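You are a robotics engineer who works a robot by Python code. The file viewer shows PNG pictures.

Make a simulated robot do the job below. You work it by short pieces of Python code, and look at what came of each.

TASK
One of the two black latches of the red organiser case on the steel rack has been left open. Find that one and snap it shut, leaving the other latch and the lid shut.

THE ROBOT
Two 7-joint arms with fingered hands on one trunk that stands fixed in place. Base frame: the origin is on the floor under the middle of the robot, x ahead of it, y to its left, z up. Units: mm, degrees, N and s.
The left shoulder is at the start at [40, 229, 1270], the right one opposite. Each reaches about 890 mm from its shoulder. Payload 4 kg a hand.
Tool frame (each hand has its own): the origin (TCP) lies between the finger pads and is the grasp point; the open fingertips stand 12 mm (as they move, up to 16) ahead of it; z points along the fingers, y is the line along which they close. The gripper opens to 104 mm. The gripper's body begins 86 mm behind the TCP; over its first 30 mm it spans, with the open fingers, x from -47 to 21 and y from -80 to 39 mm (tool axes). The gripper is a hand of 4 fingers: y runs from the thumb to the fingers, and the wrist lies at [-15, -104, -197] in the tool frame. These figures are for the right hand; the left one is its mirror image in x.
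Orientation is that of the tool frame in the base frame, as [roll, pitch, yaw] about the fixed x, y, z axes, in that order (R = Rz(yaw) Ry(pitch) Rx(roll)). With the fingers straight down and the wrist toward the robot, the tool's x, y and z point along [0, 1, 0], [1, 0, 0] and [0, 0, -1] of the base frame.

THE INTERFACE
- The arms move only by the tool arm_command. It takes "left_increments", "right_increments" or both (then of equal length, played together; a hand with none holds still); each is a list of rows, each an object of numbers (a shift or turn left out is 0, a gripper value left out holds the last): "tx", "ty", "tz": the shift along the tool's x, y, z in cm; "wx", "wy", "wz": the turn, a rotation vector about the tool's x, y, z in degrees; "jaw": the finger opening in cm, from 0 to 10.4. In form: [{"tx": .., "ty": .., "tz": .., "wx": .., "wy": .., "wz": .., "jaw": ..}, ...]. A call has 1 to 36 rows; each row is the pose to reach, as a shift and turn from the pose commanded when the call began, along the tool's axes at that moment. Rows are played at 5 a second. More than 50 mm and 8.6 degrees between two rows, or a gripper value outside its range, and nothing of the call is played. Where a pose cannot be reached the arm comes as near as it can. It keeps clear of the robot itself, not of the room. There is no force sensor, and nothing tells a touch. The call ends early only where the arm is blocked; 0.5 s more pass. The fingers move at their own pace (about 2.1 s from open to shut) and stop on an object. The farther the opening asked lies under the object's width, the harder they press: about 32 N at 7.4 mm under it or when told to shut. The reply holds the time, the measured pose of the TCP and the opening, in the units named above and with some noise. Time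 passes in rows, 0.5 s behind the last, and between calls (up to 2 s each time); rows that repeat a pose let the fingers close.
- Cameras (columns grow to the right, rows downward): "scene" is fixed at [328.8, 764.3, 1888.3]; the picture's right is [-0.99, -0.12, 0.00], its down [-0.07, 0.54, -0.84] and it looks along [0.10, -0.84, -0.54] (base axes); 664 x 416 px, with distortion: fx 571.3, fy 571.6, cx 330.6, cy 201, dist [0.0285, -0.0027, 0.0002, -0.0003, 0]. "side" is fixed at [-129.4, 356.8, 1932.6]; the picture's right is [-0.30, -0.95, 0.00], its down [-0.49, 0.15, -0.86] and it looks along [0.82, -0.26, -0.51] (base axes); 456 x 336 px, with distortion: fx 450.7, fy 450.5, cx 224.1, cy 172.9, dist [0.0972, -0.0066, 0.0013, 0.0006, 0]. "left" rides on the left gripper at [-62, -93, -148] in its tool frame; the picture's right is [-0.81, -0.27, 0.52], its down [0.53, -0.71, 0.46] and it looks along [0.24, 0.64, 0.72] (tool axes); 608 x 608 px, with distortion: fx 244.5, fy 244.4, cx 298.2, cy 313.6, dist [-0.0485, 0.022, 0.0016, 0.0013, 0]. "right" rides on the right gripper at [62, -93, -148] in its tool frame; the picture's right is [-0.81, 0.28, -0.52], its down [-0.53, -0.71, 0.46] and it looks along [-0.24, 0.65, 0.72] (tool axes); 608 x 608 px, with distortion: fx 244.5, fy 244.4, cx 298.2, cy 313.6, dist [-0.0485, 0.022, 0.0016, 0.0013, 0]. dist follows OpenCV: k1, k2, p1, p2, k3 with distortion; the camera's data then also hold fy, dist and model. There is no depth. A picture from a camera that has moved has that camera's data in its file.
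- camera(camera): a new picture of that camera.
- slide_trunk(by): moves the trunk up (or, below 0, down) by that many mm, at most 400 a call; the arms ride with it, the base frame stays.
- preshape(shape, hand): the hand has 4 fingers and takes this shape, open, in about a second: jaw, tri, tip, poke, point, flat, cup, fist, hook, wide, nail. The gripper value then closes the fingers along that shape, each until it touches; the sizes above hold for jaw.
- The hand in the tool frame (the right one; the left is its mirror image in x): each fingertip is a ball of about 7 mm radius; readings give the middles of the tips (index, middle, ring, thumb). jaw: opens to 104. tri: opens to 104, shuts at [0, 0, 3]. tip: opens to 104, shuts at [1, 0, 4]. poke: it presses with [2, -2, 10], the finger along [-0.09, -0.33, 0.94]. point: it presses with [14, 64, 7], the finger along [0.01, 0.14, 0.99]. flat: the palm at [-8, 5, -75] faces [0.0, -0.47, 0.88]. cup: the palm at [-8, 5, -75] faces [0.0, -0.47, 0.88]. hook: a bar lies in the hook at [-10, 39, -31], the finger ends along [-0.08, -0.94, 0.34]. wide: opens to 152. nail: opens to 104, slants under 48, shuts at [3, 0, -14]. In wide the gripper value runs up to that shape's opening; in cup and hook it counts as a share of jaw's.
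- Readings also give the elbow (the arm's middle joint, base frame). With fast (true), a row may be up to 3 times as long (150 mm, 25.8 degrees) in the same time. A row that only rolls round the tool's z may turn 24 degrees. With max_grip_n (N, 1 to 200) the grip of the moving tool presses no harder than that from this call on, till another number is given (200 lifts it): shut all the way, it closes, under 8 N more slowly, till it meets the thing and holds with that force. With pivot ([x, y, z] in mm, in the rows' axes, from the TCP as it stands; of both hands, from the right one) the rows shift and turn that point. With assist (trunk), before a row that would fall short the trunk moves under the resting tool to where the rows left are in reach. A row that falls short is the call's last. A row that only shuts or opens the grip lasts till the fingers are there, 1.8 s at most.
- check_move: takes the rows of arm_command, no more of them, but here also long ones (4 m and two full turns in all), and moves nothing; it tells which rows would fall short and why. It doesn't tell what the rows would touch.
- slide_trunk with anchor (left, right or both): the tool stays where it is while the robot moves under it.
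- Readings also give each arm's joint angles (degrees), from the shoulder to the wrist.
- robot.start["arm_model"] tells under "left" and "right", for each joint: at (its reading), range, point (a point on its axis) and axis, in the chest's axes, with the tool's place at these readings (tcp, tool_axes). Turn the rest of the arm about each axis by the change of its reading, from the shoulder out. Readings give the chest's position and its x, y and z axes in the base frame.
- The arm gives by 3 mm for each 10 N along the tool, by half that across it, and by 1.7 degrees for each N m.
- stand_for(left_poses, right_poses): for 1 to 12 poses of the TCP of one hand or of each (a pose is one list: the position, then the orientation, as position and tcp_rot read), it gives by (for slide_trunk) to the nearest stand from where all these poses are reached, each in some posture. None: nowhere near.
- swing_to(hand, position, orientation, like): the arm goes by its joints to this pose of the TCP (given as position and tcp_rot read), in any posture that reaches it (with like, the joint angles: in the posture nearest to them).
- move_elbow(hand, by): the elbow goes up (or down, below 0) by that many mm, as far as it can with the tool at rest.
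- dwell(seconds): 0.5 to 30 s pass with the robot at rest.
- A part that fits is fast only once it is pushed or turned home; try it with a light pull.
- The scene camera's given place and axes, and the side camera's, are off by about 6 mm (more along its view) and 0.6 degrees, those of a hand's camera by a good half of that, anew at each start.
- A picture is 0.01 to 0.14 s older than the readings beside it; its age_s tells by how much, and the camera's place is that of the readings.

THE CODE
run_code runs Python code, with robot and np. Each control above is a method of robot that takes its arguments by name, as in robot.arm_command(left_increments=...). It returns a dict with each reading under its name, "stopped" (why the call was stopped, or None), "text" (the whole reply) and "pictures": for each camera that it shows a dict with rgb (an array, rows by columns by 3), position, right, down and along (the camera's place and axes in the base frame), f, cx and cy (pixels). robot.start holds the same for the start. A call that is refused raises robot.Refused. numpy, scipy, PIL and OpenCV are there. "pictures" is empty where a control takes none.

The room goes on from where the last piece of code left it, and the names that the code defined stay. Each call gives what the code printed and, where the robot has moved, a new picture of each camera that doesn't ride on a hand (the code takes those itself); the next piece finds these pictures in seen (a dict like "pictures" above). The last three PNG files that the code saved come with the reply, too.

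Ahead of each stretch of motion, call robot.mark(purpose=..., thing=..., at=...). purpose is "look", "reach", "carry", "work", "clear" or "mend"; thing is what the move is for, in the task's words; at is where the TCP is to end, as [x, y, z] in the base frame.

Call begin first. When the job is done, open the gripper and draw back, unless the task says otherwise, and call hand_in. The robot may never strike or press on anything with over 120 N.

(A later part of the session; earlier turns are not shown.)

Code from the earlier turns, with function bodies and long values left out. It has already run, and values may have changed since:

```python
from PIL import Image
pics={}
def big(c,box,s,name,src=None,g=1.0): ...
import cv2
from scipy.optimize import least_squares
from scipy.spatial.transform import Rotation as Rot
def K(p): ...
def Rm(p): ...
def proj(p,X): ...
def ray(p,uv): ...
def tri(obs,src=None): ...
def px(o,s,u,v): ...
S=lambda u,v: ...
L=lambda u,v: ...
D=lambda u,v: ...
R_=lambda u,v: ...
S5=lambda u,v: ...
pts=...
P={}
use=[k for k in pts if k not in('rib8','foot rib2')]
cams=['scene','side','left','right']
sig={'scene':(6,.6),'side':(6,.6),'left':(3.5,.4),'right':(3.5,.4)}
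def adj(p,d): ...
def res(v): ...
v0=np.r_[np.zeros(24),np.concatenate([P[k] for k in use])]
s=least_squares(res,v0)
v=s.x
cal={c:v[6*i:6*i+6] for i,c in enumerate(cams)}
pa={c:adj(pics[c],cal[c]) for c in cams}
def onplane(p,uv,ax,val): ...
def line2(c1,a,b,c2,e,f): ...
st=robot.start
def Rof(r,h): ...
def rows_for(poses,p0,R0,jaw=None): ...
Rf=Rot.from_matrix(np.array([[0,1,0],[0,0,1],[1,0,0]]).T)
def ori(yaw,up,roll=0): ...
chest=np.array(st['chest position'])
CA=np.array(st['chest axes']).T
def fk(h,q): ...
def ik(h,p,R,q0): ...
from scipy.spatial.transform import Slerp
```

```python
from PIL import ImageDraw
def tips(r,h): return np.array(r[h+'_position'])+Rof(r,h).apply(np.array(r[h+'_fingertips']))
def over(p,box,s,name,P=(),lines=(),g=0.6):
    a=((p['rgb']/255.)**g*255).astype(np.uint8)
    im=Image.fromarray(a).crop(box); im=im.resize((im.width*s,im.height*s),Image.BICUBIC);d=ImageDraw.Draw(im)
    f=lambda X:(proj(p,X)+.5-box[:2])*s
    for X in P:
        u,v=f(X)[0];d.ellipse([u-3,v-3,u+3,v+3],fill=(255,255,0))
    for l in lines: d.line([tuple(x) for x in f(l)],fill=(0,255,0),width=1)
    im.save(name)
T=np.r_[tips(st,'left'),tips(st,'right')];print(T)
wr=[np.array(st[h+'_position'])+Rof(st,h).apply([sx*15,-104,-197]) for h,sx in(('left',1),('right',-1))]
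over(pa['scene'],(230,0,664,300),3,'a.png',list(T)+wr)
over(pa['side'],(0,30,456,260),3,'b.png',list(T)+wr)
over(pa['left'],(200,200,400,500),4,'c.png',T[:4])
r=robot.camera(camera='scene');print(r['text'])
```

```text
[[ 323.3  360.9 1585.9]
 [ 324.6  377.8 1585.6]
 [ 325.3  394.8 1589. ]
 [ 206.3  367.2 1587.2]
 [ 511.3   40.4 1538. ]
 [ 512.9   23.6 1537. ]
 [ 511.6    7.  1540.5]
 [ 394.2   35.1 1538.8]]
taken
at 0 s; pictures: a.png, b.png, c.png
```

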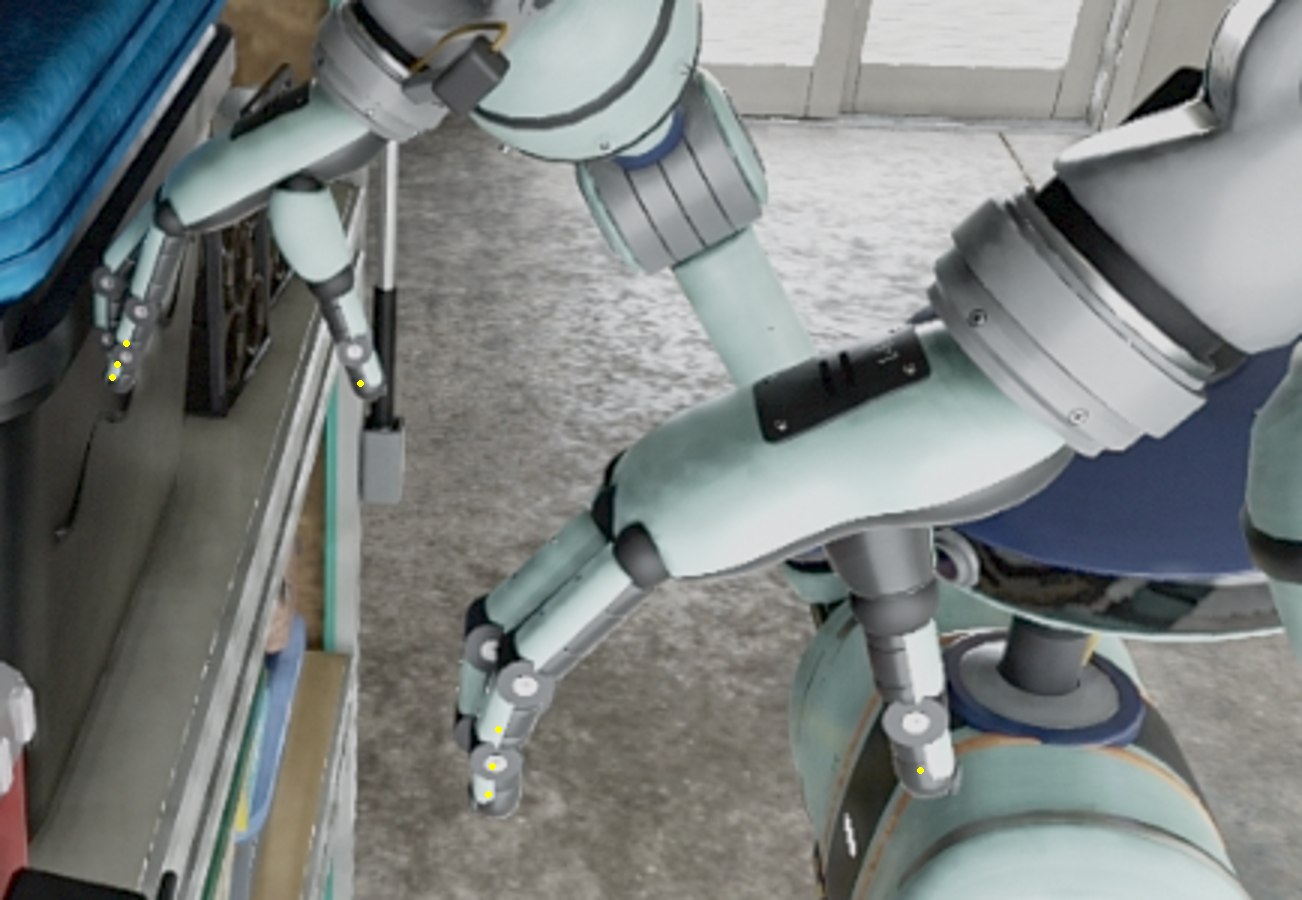

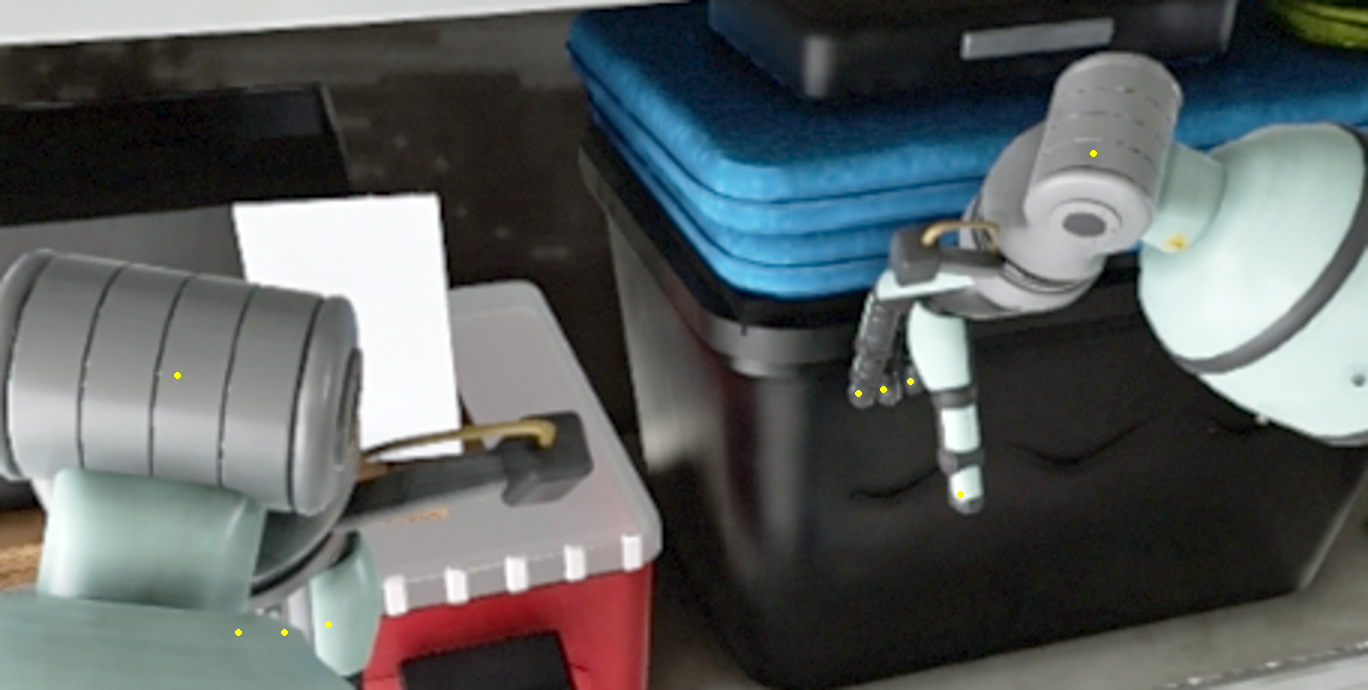

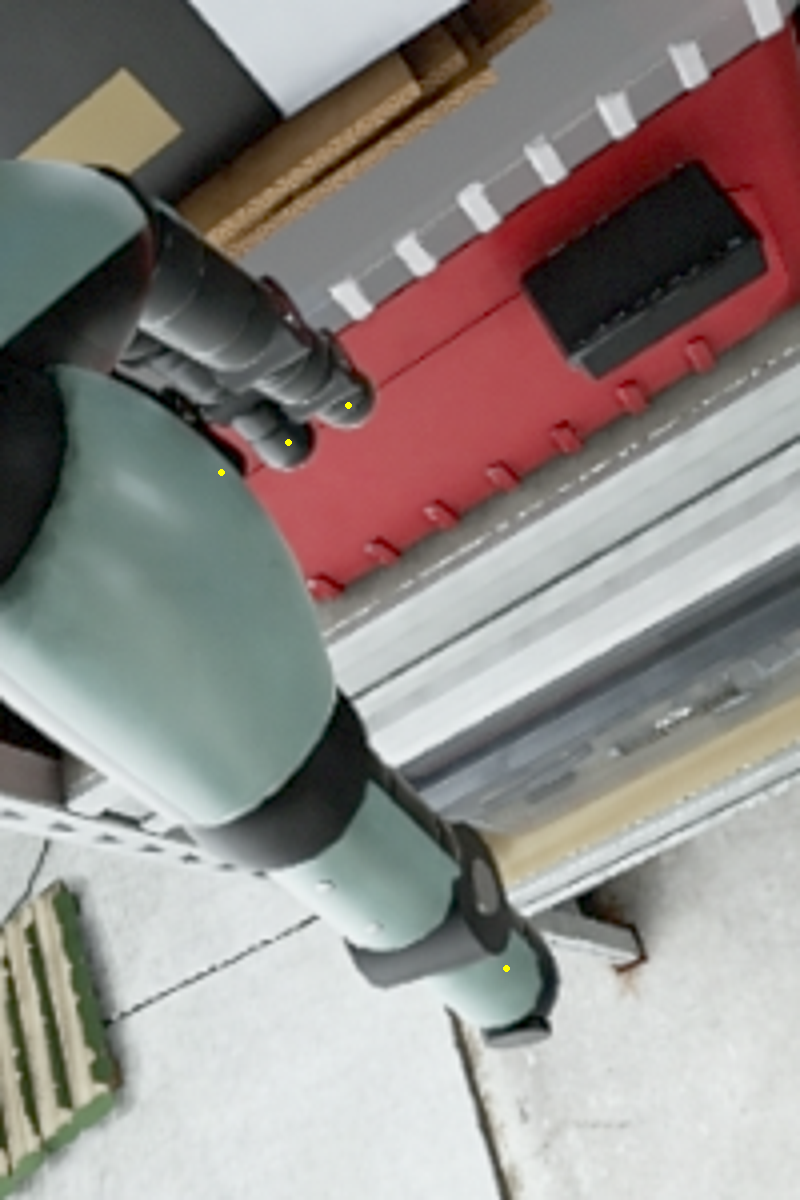

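```python
chest=np.array([34.,0.2,1270.]);CA=Rot.from_euler('y',0.026).as_matrix()
for h in('left','right'):print(fk(h,st[h+'_joint angles'])[0]-st[h+'_position'])
h='left';p0=np.array(st[h+'_position']);R0=Rof(st,h);tip=np.array([-14,63,0.])
for yaw in (0,-10,-20):
  for roll in (0,25,45):
    for up in (0,10):
        R1=ori(yaw,up,roll);p1=np.array([445,285,1355])-R1.apply(tip)
        sl=Slerp([0,1],Rot.concatenate([R0,R1]));q=np.array(st[h+'_joint angles']);em=0;j4=0
        poses=[(p0+(p1-p0)*u+np.array([15,50,0])*np.sin(np.pi*u),sl(u)) for u in np.linspace(0,1,16)[1:]]+[(np.array(t)-R1.apply(tip),R1) for t in([478,280,1365],[482,278,1410],[510,278,1438])]
        for p,R in poses:
            q,e=ik(h,p,R,q);em=max(em,e);j4=max(j4,q[3])
        print(yaw,roll,up,q,'err',round(em,1),'j4',round(j4),'elbow',fk(h,q)[2][3],'wrist',fk(h,q)[2][5],'fist',R1.apply([55,-55,-12]))
        print('   ',robot.check_move(**{h+'_increments':rows_for(poses,p0,R0)})['text'].split('\n')[0][:170])
```

```text
[-0.4  0.2  0.8]
[-0.7 -0.1  0.7]
0 0 0 [ 34.3 -17.5  30.  141.   41.7 -54.  -42.1] err 59.1 j4 141 elbow [ 263.3  140.1 1007.1] wrist [ 323.   314.1 1265.2] fist [-12.  55. -55.]
    left hand would fall short: row 10, 11, 12, 13, 14, 15, 16, 17, 18 (row 10: joint 4 at its end (1 is at the shoulder); short by 23.0 mm and 6.0 degrees; another posture o
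0 0 10 [ 29.9 -18.3  28.2 137.   54.5 -41.1 -54.6] err 52.0 j4 141 elbow [242.1 134.6 993.6] wrist [ 344.9  307.2 1238.8] fist [ -2.3  55.  -56.2]
    left hand would fall short: row 9, 10, 11, 12, 13, 14, 15, 16, 17, 18 (row 9: joint 4 at its end (1 is at the shoulder); short by 8.0 mm and 2.0 degrees; another posture 
0 25 0 [ 33.1   7.7  29.3 137.8  54.6 -57.7 -46.8] err 32.1 j4 141 elbow [261.2 289.9 997.6] wrist [ 312.8  375.2 1298.5] fist [-12.   73.1 -26.6]
    left hand would fall short: row 11, 12, 13, 14, 15, 16, 17 (row 11: joint 4 at its end (1 is at the shoulder); short by 15.0 mm and 4.0 degrees; another posture of the ar
0 25 10 [ 30.1   3.3  29.4 133.4  66.8 -46.5 -64.9] err 29.7 j4 141 elbow [248.5 263.7 984.1] wrist [ 340.   375.2 1266.4] fist [ -7.2  73.1 -28.3]
    left hand would fall short: row 10, 11, 12, 13, 14, 15, 16, 17 (row 10: joint 4 at its end (1 is at the shoulder); short by 6.0 mm and 2.0 degrees; another posture of the
0 45 0 [ 33.5  26.8  27.5 132.1  68.1 -57.6 -56.3] err 12.3 j4 141 elbow [ 242.9  397.  1031.6] wrist [ 312.8  417.1 1340.2] fist [-12.   77.8   0. ]
    every row is in reach
0 45 10 [ 31.9  18.8  29.1 129.9  74.9 -51.9 -73.8] err 13.9 j4 141 elbow [ 246.4  354.  1009. ] wrist [ 332.8  417.1 1307.4] fist [-11.8  77.8  -2.1]
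    every row is in reach
-10 0 0 [ 32.1  -6.2  29.2 139.6  48.4 -54.7 -30.1] err 39.6 j4 141 elbow [258.9 206.8 990.1] wrist [ 320.9  341.  1270.5] fist [ -2.3  56.2 -55. ]
    left hand would fall short: row 10, 11, 12, 13, 14, 15, 16, 17, 18 (row 10: joint 4 at its end (1 is at the shoulder); short by 5.0 mm and 1.0 degrees; another posture of
-10 0 10 [ 28.7  -9.   28.  134.   63.3 -41.2 -46.9] err 35.2 j4 141 elbow [241.4 189.6 980.1] wrist [ 352.5  335.4 1238.8] fist [  7.3  54.6 -56.2]
    left hand would fall short: row 10, 11, 12, 13, 14, 15, 16, 17, 18 (row 10: joint 4 at its end (1 is at the shoulder); short by 16.0 mm and 4.0 degrees; another posture o
-10 25 0 [ 31.2  16.1  29.1 131.1  70.5 -52.7 -48. ] err 10.3 j4 141 elbow [ 245.7  338.6 1001.7] wrist [ 332.7  408.  1298.5] fist [  0.9  74.1 -26.6]
    every row is in reach
-10 25 10 [ 30.7   8.4  29.9 127.2  81.1 -47.5 -67.2] err 10.7 j4 141 elbow [249.1 294.3 989.9] wrist [ 359.5  403.3 1266.4] fist [  5.6  73.2 -28.3]
    every row is in reach
-10 45 0 [ 35.4  27.8  28.3 123.9  83.7 -58.7 -65.1] err 0.0 j4 138 elbow [ 248.6  402.5 1040.2] wrist [ 339.9  449.2 1340.2] fist [ 1.7 78.7  0. ]
    every row is in reach
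-10 45 10 [ 34.8  19.5  30.2 122.1  89.1 -56.  -80.6] err 0.0 j4 139 elbow [ 257.9  358.7 1020.1] wrist [ 359.6  445.7 1307.4] fist [ 1.9 78.7 -2.1]
    every row is in reach
-20 0 0 [ 30.    4.   28.9 134.5  61.9 -51.2 -26. ] err 19.9 j4 141 elbow [247.8 268.  984.2] wrist [ 334.6  372.8 1270.5] fist [  7.5  55.8 -55. ]
    left hand would fall short: row 12, 13, 14 (row 12: joint 4 at its end (1 is at the shoulder); short by 15.0 mm and 4.0 degrees; another posture of the arm reaches the la
-20 0 10 [ 28.9  -2.8  28.8 129.7  74.8 -43.  -44.8] err 18.3 j4 141 elbow [243.7 226.7 978.9] wrist [ 364.8  361.9 1238.8] fist [ 16.7  52.5 -56.2]
    every row is in reach
-20 25 0 [ 33.7  17.4  30.3 123.6  84.9 -56.1 -54.3] err 0.0 j4 138 elbow [ 255.4  346.9 1012.4] wrist [ 357.9  436.8 1298.5] fist [ 13.7  72.8 -26.6]
    every row is in reach
-20 25 10 [ 34.    9.2  31.6 120.4  92.5 -53.8 -70.4] err 0.0 j4 139 elbow [ 263.9  299.9 1002. ] wrist [ 383.5  427.5 1266.4] fist [ 18.2  71.1 -28.3]
    every row is in reach
-20 45 0 [ 39.3  27.   28.3 115.1  95.7 -64.2 -72.6] err 0.0 j4 132 elbow [ 265.6  398.1 1052. ] wrist [ 372.3  476.1 1340.2] fist [15.3 77.2  0. ]
    every row is in reach
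-20 45 10 [ 39.3  18.6  31.  113.6  99.1 -63.4 -85.2] err 0.0 j4 134 elbow [ 277.9  353.7 1034.8] wrist [ 391.   469.3 1307.4] fist [15.5 77.1 -2.1]
    every row is in reach
at 0 s; pictures: scene, side
```

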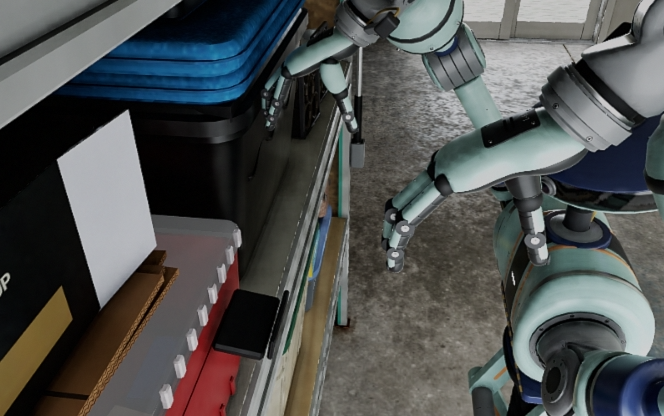

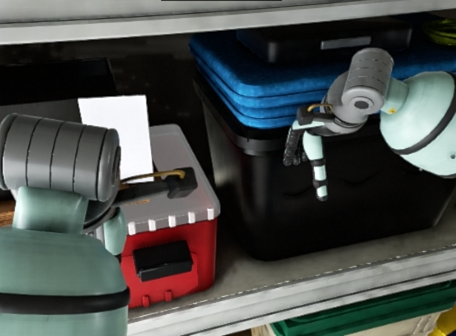

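```python
robot.mark(purpose='reach',thing='open black latch of the red organiser case',at=[440,300,1300])
r=robot.preshape(shape='point',hand='left');print(r['text'])
def shot(*cs):
    return {c:adj(robot.camera(camera=c)['pictures'][c],cal[c] if c in('scene','side') else np.zeros(6)) for c in cs}
p1s=shot('scene','left','side')
over(p1s['scene'],(350,80,610,300),4,'a.png',tips(r,'left'))
over(p1s['left'],(0,100,500,550),2,'b.png',tips(r,'left'))
```

```text
clock: 1.6
left_position: [265.1, 367.3, 1588.4]
left_tcp_rot: [-179.8, 0.0, 89.9]
left_gripper_width: 0.0
left_shape: point
left_fingertips: [[-14.5, 66.7, -2.1], [9.2, -6.6, -54.4], [25.0, -9.8, -60.1], [-18.3, 32.4, -27.2]]
left_joint angles: [19.2, 136.2, 38.2, 78.8, 132.0, -106.8, 18.4]
left_elbow: [-23.8, 458.4, 1525.7]
right_position: [453.4, 35.3, 1540.3]
right_tcp_rot: [-180.0, 0.0, 89.7]
right_gripper_width: 103.6
right_shape: jaw
right_fingertips: [[5.4, 58.0, 2.5], [-11.4, 59.7, 3.5], [-28.0, 58.4, 0.0], [-0.5, -59.1, 1.7]]
right_joint angles: [147.9, 3.7, -88.1, 58.7, -74.2, 103.0, -122.8]
right_elbow: [226.2, -222.2, 1564.6]
trunk travel left (down, up): [-475.0, 32.0]
chest position: [15.8, 0.2, 1270.9]
chest axes: [[0.9999, -0.0004, -0.0132], [0.0004, 1.0, 0.0], [0.0132, 0.0, 0.9999]]
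at 2 s; pictures: scene, side, a.png, b.png
```

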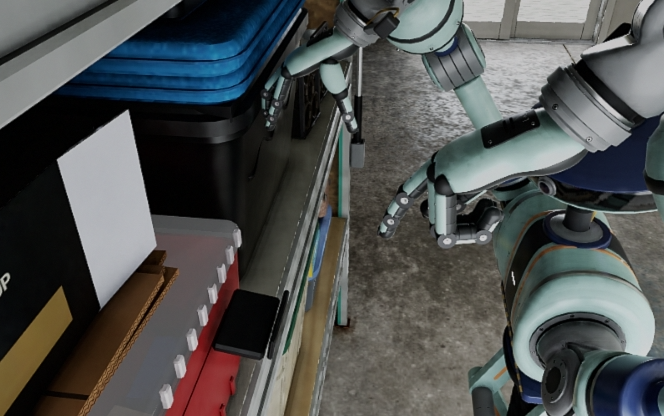

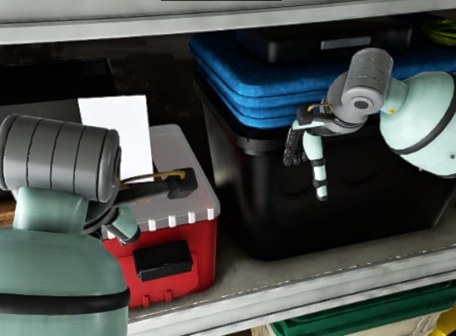

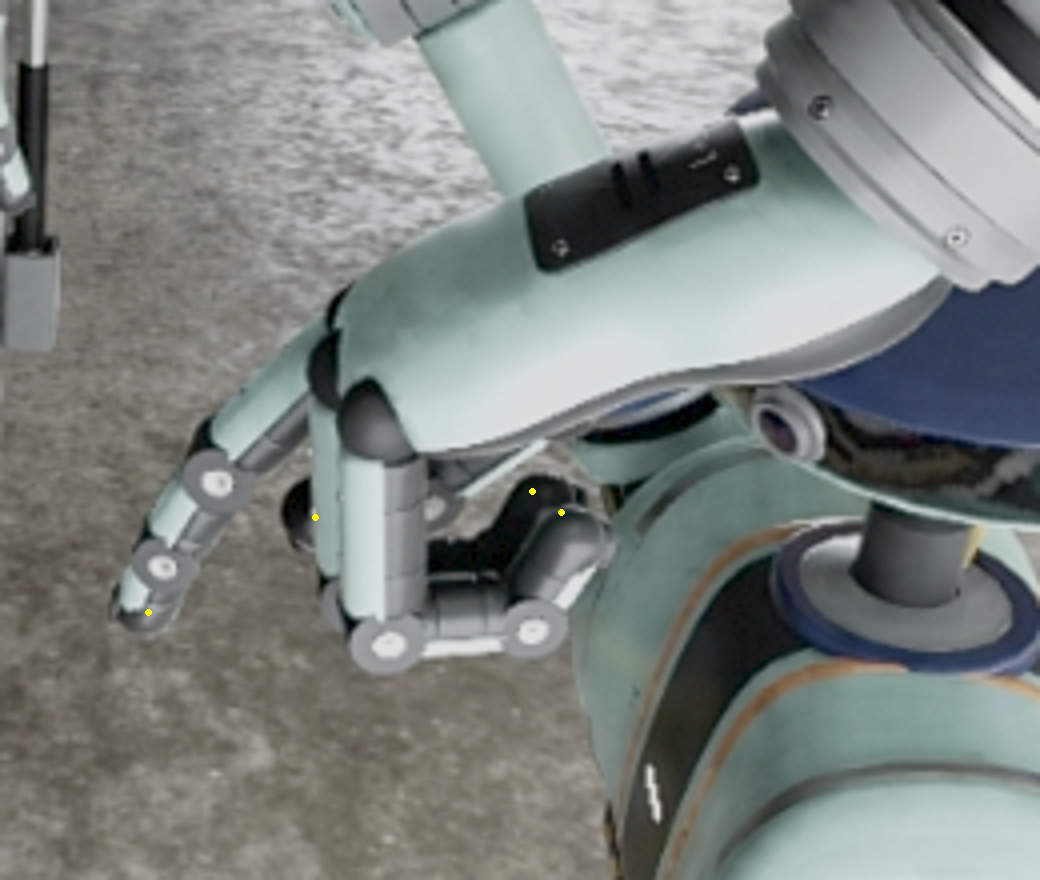

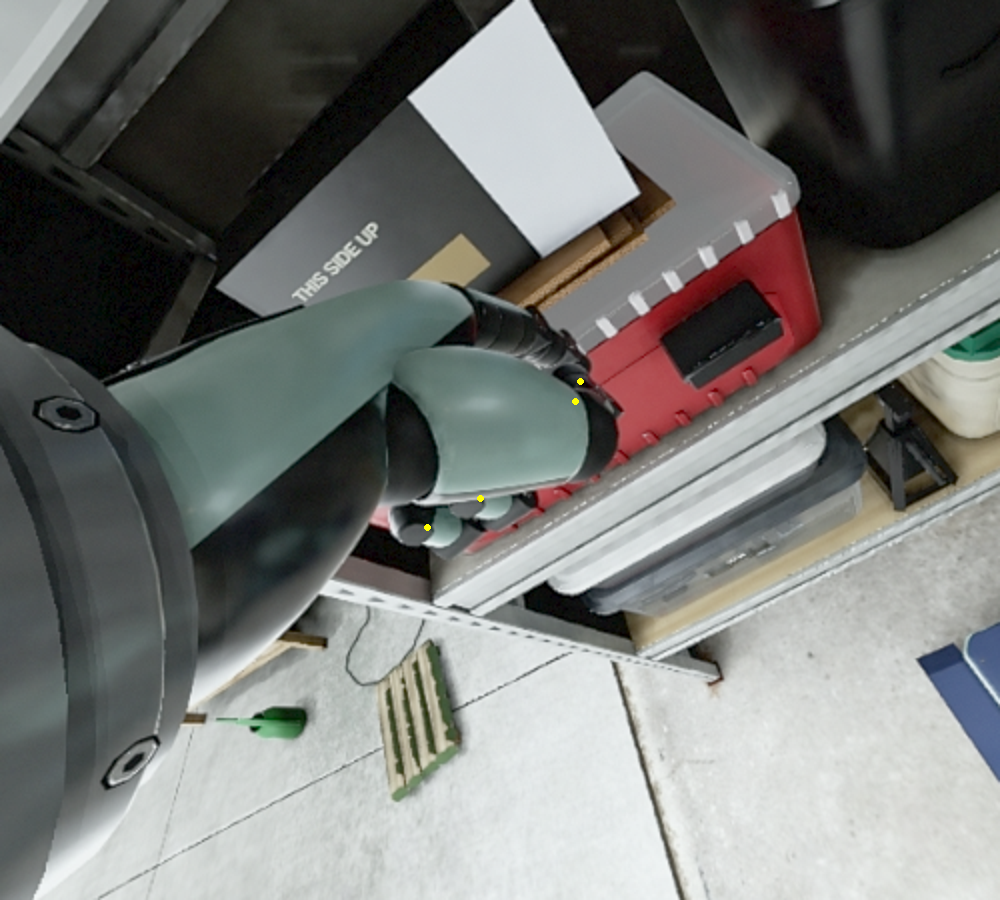

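```python
h='left';p0=np.array(r[h+'_position']);R0=Rof(r,h);tip=np.array([-14.5,66.,-1.5])
R1=ori(-12,0,28)
t0=p0+R0.apply(tip);t1=np.array([455,284,1355.])
def bez(c,u): return (1-u)**3*c[0]+3*u*(1-u)**2*c[1]+3*u*u*(1-u)*c[2]+u**3*c[3]
sl=Slerp([0,1],Rot.concatenate([R0,R1]))
N=22
us=(1-np.cos(np.pi*np.arange(1,N+1)/N))/2
c=[t0,np.array([395,385,1520.]),np.array([415,350,1355.]),t1]
poses=[(bez(c,u)-sl(u).apply(tip),sl(u)) for u in us]
H=np.array([518.,1395.])
def arc(th,rr=43,y=279,off=11.5):
    a=np.radians(th);return np.array([H[0]-rr*np.sin(a)-off*np.cos(a),y,H[1]+rr*np.cos(a)-off*np.sin(a)])
more=[(arc(th)-R1.apply(tip),R1) for th in(110,80,50,25,0)]
q=np.array(r['left_joint angles']);pp,RR=p0,R0
for p,R in poses+more:
    q,e=ik(h,p,R,q);print(p+R.apply(tip),q,round(e,1),'wrist',fk(h,q)[2][5],'elb',fk(h,q)[2][3],round(np.linalg.norm(p-pp)),round(np.degrees((RR.inv()*R).magnitude()),1));pp,RR=p,R
print(robot.check_move(left_increments=rows_for(poses+more,p0,R0))['text'])
```

```text
[ 332.1  353.2 1588.6] [  19.6  135.5   38.1   79.7  131.7 -106.2   18.5] 0.0 wrist [ 160.8  383.3 1783.6] elb [  -3.7  457.  1522.9] 2 0.5
[ 334.9  354.6 1585.3] [  20.4  134.2   38.    81.7  130.8 -104.7   18.7] 0.0 wrist [ 159.3  385.5 1776.2] elb [  -5.4  463.2 1516.8] 6 1.5
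[ 339.5  356.7 1579.7] [  21.7  131.8   37.9   84.9  129.2 -102.3   19.1] 0.0 wrist [ 156.9  389.  1763.7] elb [  -7.7  473.2 1506.2] 10 2.4
[ 345.5  359.1 1571.4] [ 23.6 128.5  37.6  89.4 126.9 -99.2  19.7] 0.0 wrist [ 153.9  393.6 1745.5] elb [  -9.7  487.  1490.6] 14 3.3
[ 352.6  361.6 1560.4] [ 26.1 124.1  37.   95.  123.6 -95.6  20.5] 0.0 wrist [ 150.5  399.1 1721.5] elb [ -10.   503.9 1469. ] 18 4.1
[ 360.6  363.6 1546.4] [ 29.  118.5  36.3 101.5 119.2 -92.1  21.6] 0.0 wrist [ 147.3  405.1 1691.4] elb [  -6.6  523.1 1440.6] 21 4.9
[ 368.9  364.7 1529.7] [ 32.4 111.4  35.3 108.6 113.5 -89.3  22.8] 0.0 wrist [ 144.7  411.4 1655.4] elb [   3.8  543.4 1404. ] 25 5.5
[ 377.5  364.7 1510.6] [ 35.9 102.2  34.8 116.1 106.4 -88.4  23.8] 0.0 wrist [ 143.6  417.6 1614.3] elb [  26.   562.1 1357.8] 27 6.1
[ 385.9  363.1 1489.8] [ 37.8  90.5  36.4 123.5  98.  -90.1  23.7] 0.0 wrist [ 144.4  423.4 1569. ] elb [  64.1  573.4 1301.6] 29 6.5
[ 394.1  360.  1468. ] [ 36.4  77.9  40.8 130.4  90.1 -92.3  20.9] 0.0 wrist [ 147.7  428.5 1521.2] elb [ 106.8  570.  1240.6] 30 6.8
[ 402.   355.2 1446.2] [ 32.9  66.   45.4 136.4  83.6 -92.2  15.2] 0.0 wrist [ 153.9  432.7 1472.7] elb [ 139.5  552.5 1179.6] 30 6.9
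[ 409.5  348.9 1425.5] [ 28.8  54.8  48.8 140.9  78.7 -89.4   7.2] 0.0 wrist [ 163.2  435.8 1425.3] elb [ 159.7  523.7 1120.8] 28 6.9
[ 416.7  341.4 1406.8] [ 26.   45.   50.2 141.   78.2 -85.   -4.1] 9.1 wrist [ 180.6  450.2 1387.6] elb [ 171.8  489.2 1073.1] 26 6.8
[ 423.5  333.  1390.8] [ 23.4  35.4  50.8 141.   78.5 -79.9 -15.9] 13.1 wrist [ 198.   457.3 1347.4] elb [ 177.9  448.1 1031.2] 23 6.5
[ 429.8  324.1 1378. ] [ 21.2  26.9  50.3 141.   79.2 -74.8 -27.1] 12.3 wrist [ 214.5  456.2 1310. ] elb [179.1 405.8 999. ] 20 6.1
[ 435.7  315.2 1368.4] [ 19.5  19.9  49.  141.   79.9 -70.2 -36.9] 8.1 wrist [ 229.   448.9 1279.5] elb [177.9 368.  977.3] 18 5.5
[ 441.1  306.7 1361.9] [ 18.4  14.5  47.3 141.   80.5 -66.7 -44.8] 2.2 wrist [ 241.1  438.7 1257.4] elb [176.5 337.2 964.1] 15 4.9
[ 445.8  299.1 1358. ] [ 18.2  10.9  45.7 139.8  82.5 -64.3 -52. ] 0.0 wrist [ 254.5  433.7 1241.7] elb [177.5 315.7 957.7] 12 4.1
[ 449.7  292.8 1356. ] [ 18.4   8.5  44.5 138.   85.1 -63.1 -58.2] 0.0 wrist [ 267.5  431.7 1230.6] elb [180.2 301.3 955.1] 10 3.3
[ 452.6  288.  1355.2] [ 18.8   7.   43.6 136.6  87.  -62.4 -62.5] 0.0 wrist [ 277.4  430.1 1223.5] elb [183.1 291.8 954.2] 7 2.4
[ 454.4  285.  1355. ] [ 19.1   6.1  43.1 135.8  88.2 -62.1 -65.1] 0.0 wrist [ 283.6  429.  1219.6] elb [185.3 286.5 954.1] 4 1.5
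[ 455.  284. 1355.] [ 19.2   5.8  42.9 135.5  88.6 -62.  -66. ] 0.0 wrist [ 285.7  428.6 1218.4] elb [186.  284.7 954.1] 2 0.5
[ 481.5  279.  1369.5] [ 23.3   6.7  38.8 132.5  84.2 -60.8 -65.2] 0.0 wrist [ 312.2  423.6 1232.8] elb [209.4 288.2 965.3] 31 0.0
[ 473.7  279.  1391.1] [ 25.7   8.9  38.6 134.   81.8 -61.4 -59.7] 0.0 wrist [ 304.3  423.6 1254.5] elb [221.  301.2 974.2] 23 0.0
[ 477.7  279.  1413.8] [ 29.4  11.1  37.  133.5  78.8 -61.7 -55.5] 0.0 wrist [ 308.3  423.6 1277.2] elb [239.  313.2 988.2] 23 0.0
[ 489.4  279.  1429.1] [ 32.6  12.2  35.  131.5  76.5 -61.5 -54.1] 0.0 wrist [ 320.1  423.6 1292.5] elb [ 254.1  319.3 1000.5] 19 0.0
[ 506.5  279.  1438. ] [ 35.1  12.6  32.9 128.6  75.  -60.9 -54.7] 0.0 wrist [ 337.2  423.6 1301.4] elb [ 266.   320.6 1010.1] 19 0.0
every row is in reach
left fingertips at the last pose, as now bent (base frame): [[504.0, 278.0, 1440.0], [464.0, 345.0, 1387.0], [462.0, 360.0, 1391.0], [483.0, 297.0, 1409.0]]
at 2 s; pictures: scene, side
```

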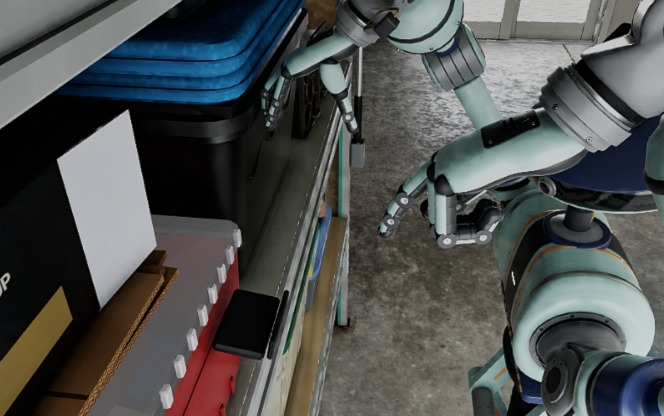

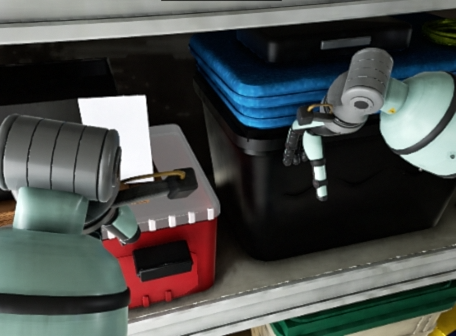

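```python
N=24
us=(1-np.cos(np.pi*np.arange(1,N+1)/N))/2
c=[t0,np.array([410,400,1530.]),np.array([415,385,1340.]),t1]
ur=lambda u:min(1,u+0.07*np.sin(np.pi*u))
poses=[(bez(c,u)-sl(ur(u)).apply(tip),sl(ur(u))) for u in us]
q=np.array(r['left_joint angles']);pp,RR=p0,R0;em=0;j4=0;dm=0;clr=1e9
for p,R in poses:
    q,e=ik(h,p,R,q);em=max(em,e);j4=max(j4,q[3]);dm=max(dm,np.degrees((RR.inv()*R).magnitude()));pp,RR=p,R
    t=p+R.apply(tip);clr=min(clr,np.linalg.norm(t-np.clip(t,[452,228,1379],[520,327,1407])))
ck=robot.check_move(left_increments=rows_for(poses,p0,R0))['text'];print(em,j4,dm,clr,ck)
if 'every row is in reach' in ck and em<3 and clr>20:
    robot.mark(purpose='reach',thing='open black latch of the red organiser case',at=poses[-1][0].round().tolist())
    r=robot.arm_command(left_increments=rows_for(poses,p0,R0));print(r['text'],r['stopped'])
    print(tips(r,'left'))
    p2=shot('scene','left','side','right')
    over(p2['scene'],(180,240,400,416),5,'a.png',tips(r,'left')[:1])
    over(p2['left'],(0,0,608,608),2,'b.png',tips(r,'left')[:1])
    over(p2['side'],(0,150,250,336),5,'c.png',tips(r,'left')[:1])
```

```text
0.025527562336299686 140.83306297360676 6.635517201291684 21.915987313238656 every row is in reach
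left fingertips at the last pose, as now bent (base frame): [[453.0, 283.0, 1357.0], [413.0, 350.0, 1303.0], [411.0, 365.0, 1308.0], [431.0, 302.0, 1326.0]]
clock: 7.5
left_position: [465.4, 327.1, 1305.6]
left_tcp_rot: [90.3, -28.2, 78.1]
left_gripper_width: 96.0
left_shape: point
left_fingertips: [[-14.0, 61.6, -0.4], [10.7, -7.8, -58.3], [25.0, -10.3, -61.4], [-18.3, 31.2, -26.5]]
left_joint angles: [12.7, 13.9, 38.9, 135.9, 91.2, -51.1, -65.0]
left_elbow: [135.9, 331.3, 954.9]
right_position: [451.9, 33.3, 1539.8]
right_tcp_rot: [-180.0, 0.0, 89.7]
right_gripper_width: 103.6
right_shape: jaw
right_fingertips: [[5.4, 58.0, 2.5], [-11.4, 59.7, 3.5], [-28.0, 58.4, 0.0], [-0.5, -59.1, 1.7]]
right_joint angles: [147.9, 3.9, -88.1, 59.1, -74.2, 103.0, -122.5]
right_elbow: [224.1, -219.9, 1561.4]
left joints allow a turn about the tool's z of: [170.0, -40.0]
trunk travel left (down, up): [-475.0, 32.0]
chest position: [16.0, 0.2, 1271.2]
chest axes: [[0.9999, 0.0001, -0.0133], [-0.0001, 1.0, 0.0], [0.0133, 0.0, 0.9999]] None
[[ 456.8  286.6 1353.3]
 [ 411.   351.8 1304.1]
 [ 410.8  365.9 1308.6]
 [ 433.3  302.3 1324.6]]
at 8 s; pictures: scene, side, a.png, b.png, c.png
```

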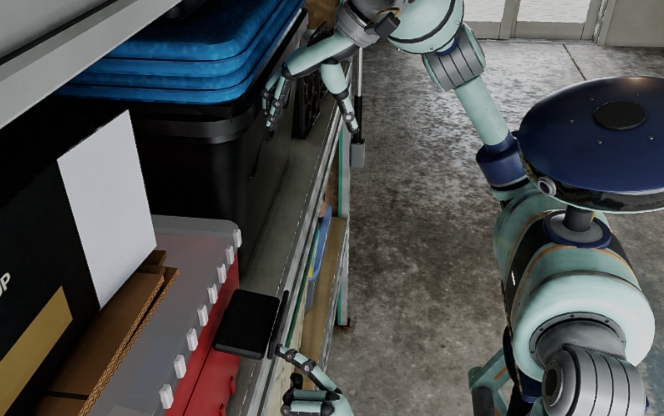

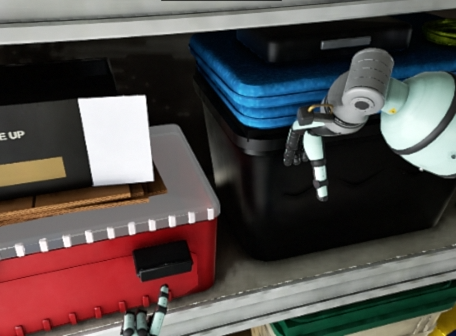

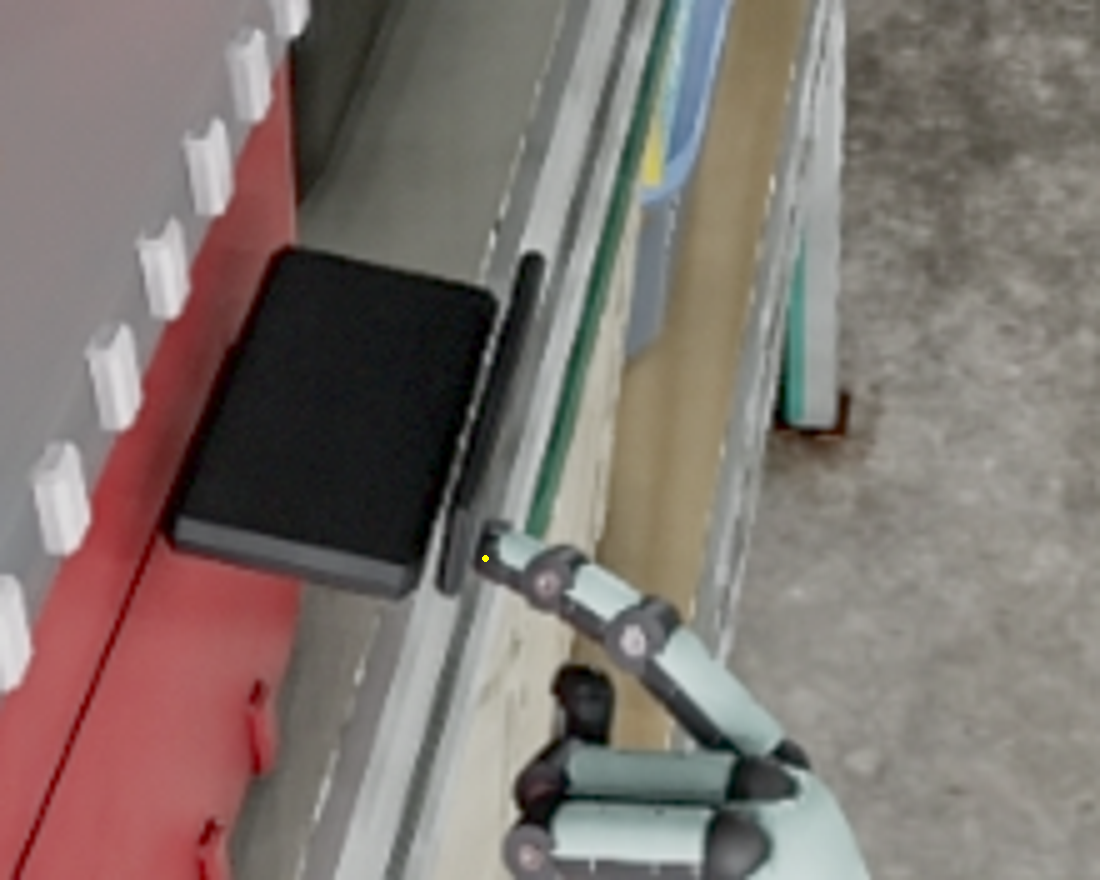

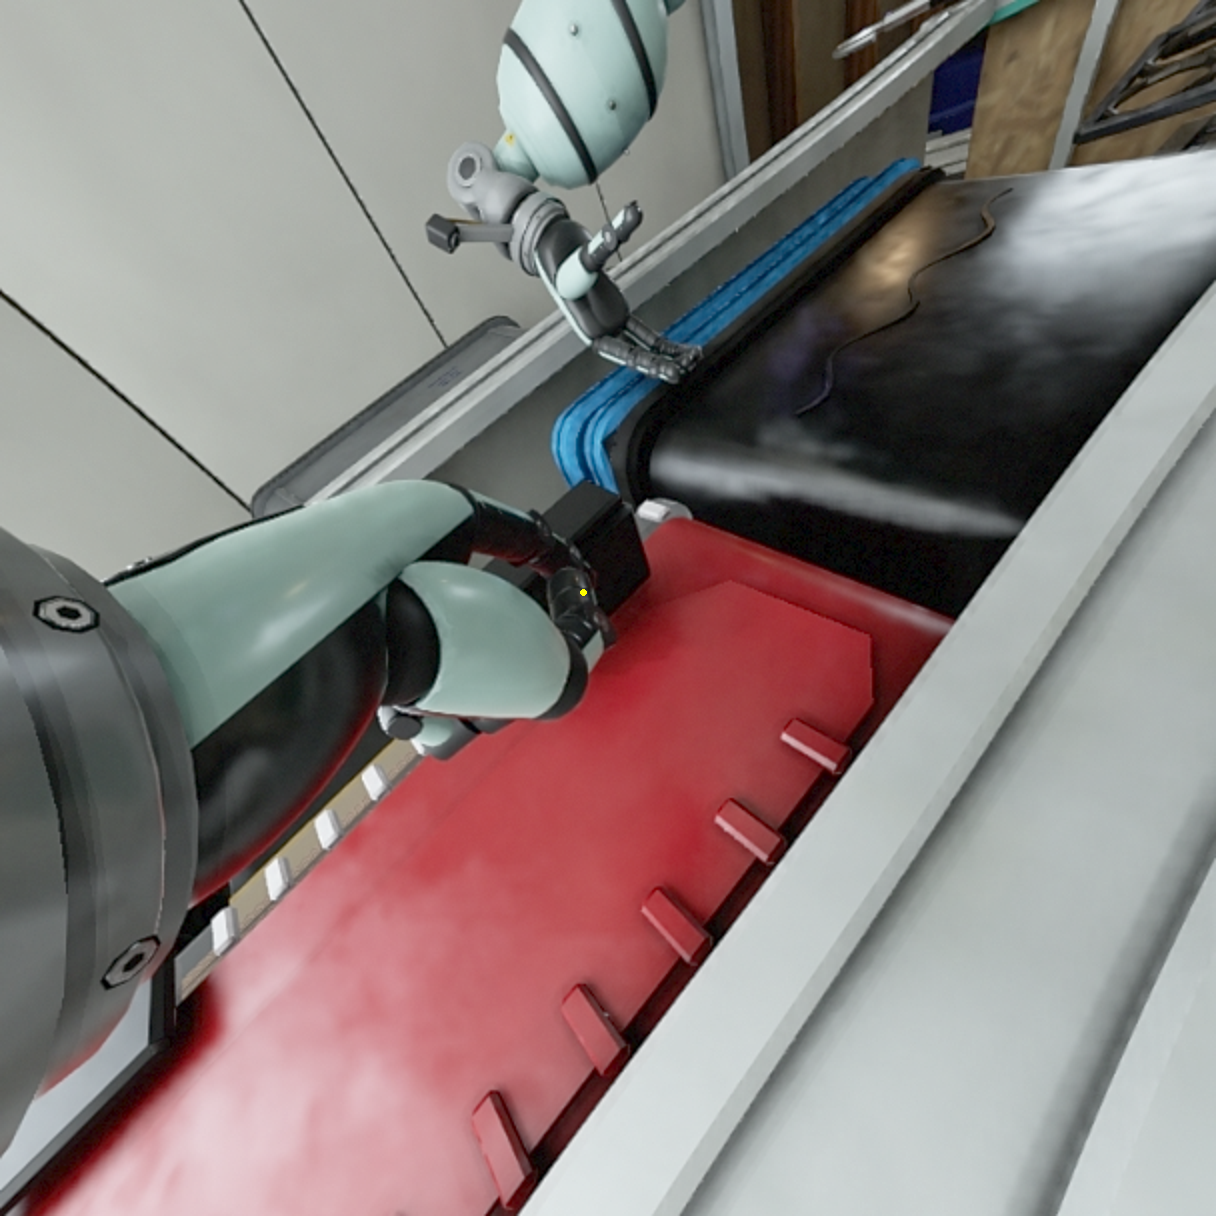

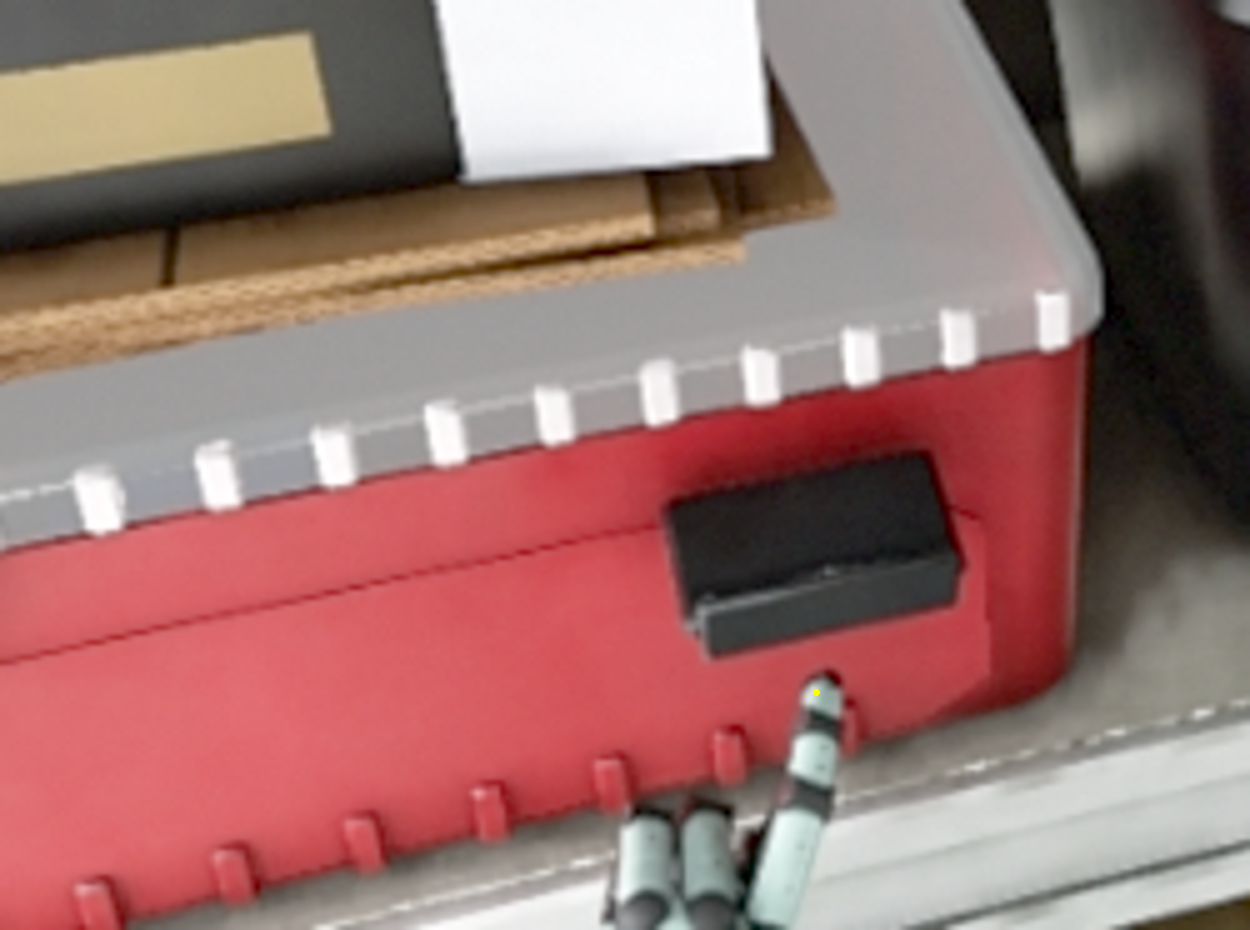

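```python
big('left',(0,430,170,608),6,'a.png',src=p2,g=0.6)
big('left',(240,220,370,340),8,'b.png',src=p2,g=0.45)
def latch(th,y0=230,y1=326,H=H,t=4.5):
    a=np.radians(th);u=np.array([-np.sin(a),0,np.cos(a)]);n=np.array([-np.cos(a),0,-np.sin(a)]);o=np.array([H[0],0,H[1]]);out=[]
    for prof,(ya,yb) in(([(0,t),(56,t),(56,-t),(0,-t),(0,t)],(y0,y1)),([(62,t),(66,t),(66,-21),(62,-21),(62,t)],(y0+4.5,y1-4.5))):
        Q=np.array([o+u*a_+n*b_ for a_,b_ in prof])
        out+=[Q+[0,ya,0],Q+[0,yb,0]]+[np.array([x+[0,ya,0],x+[0,yb,0]]) for x in Q[:4]]
    return out
over(p2['left'],(240,220,370,340),8,'c.png',[P_ for P_ in [tri(pts['rib1'],pa)[0]]],latch(99),g=0.45)
```

```text
at 8 s; pictures: a.png, b.png, c.png
```

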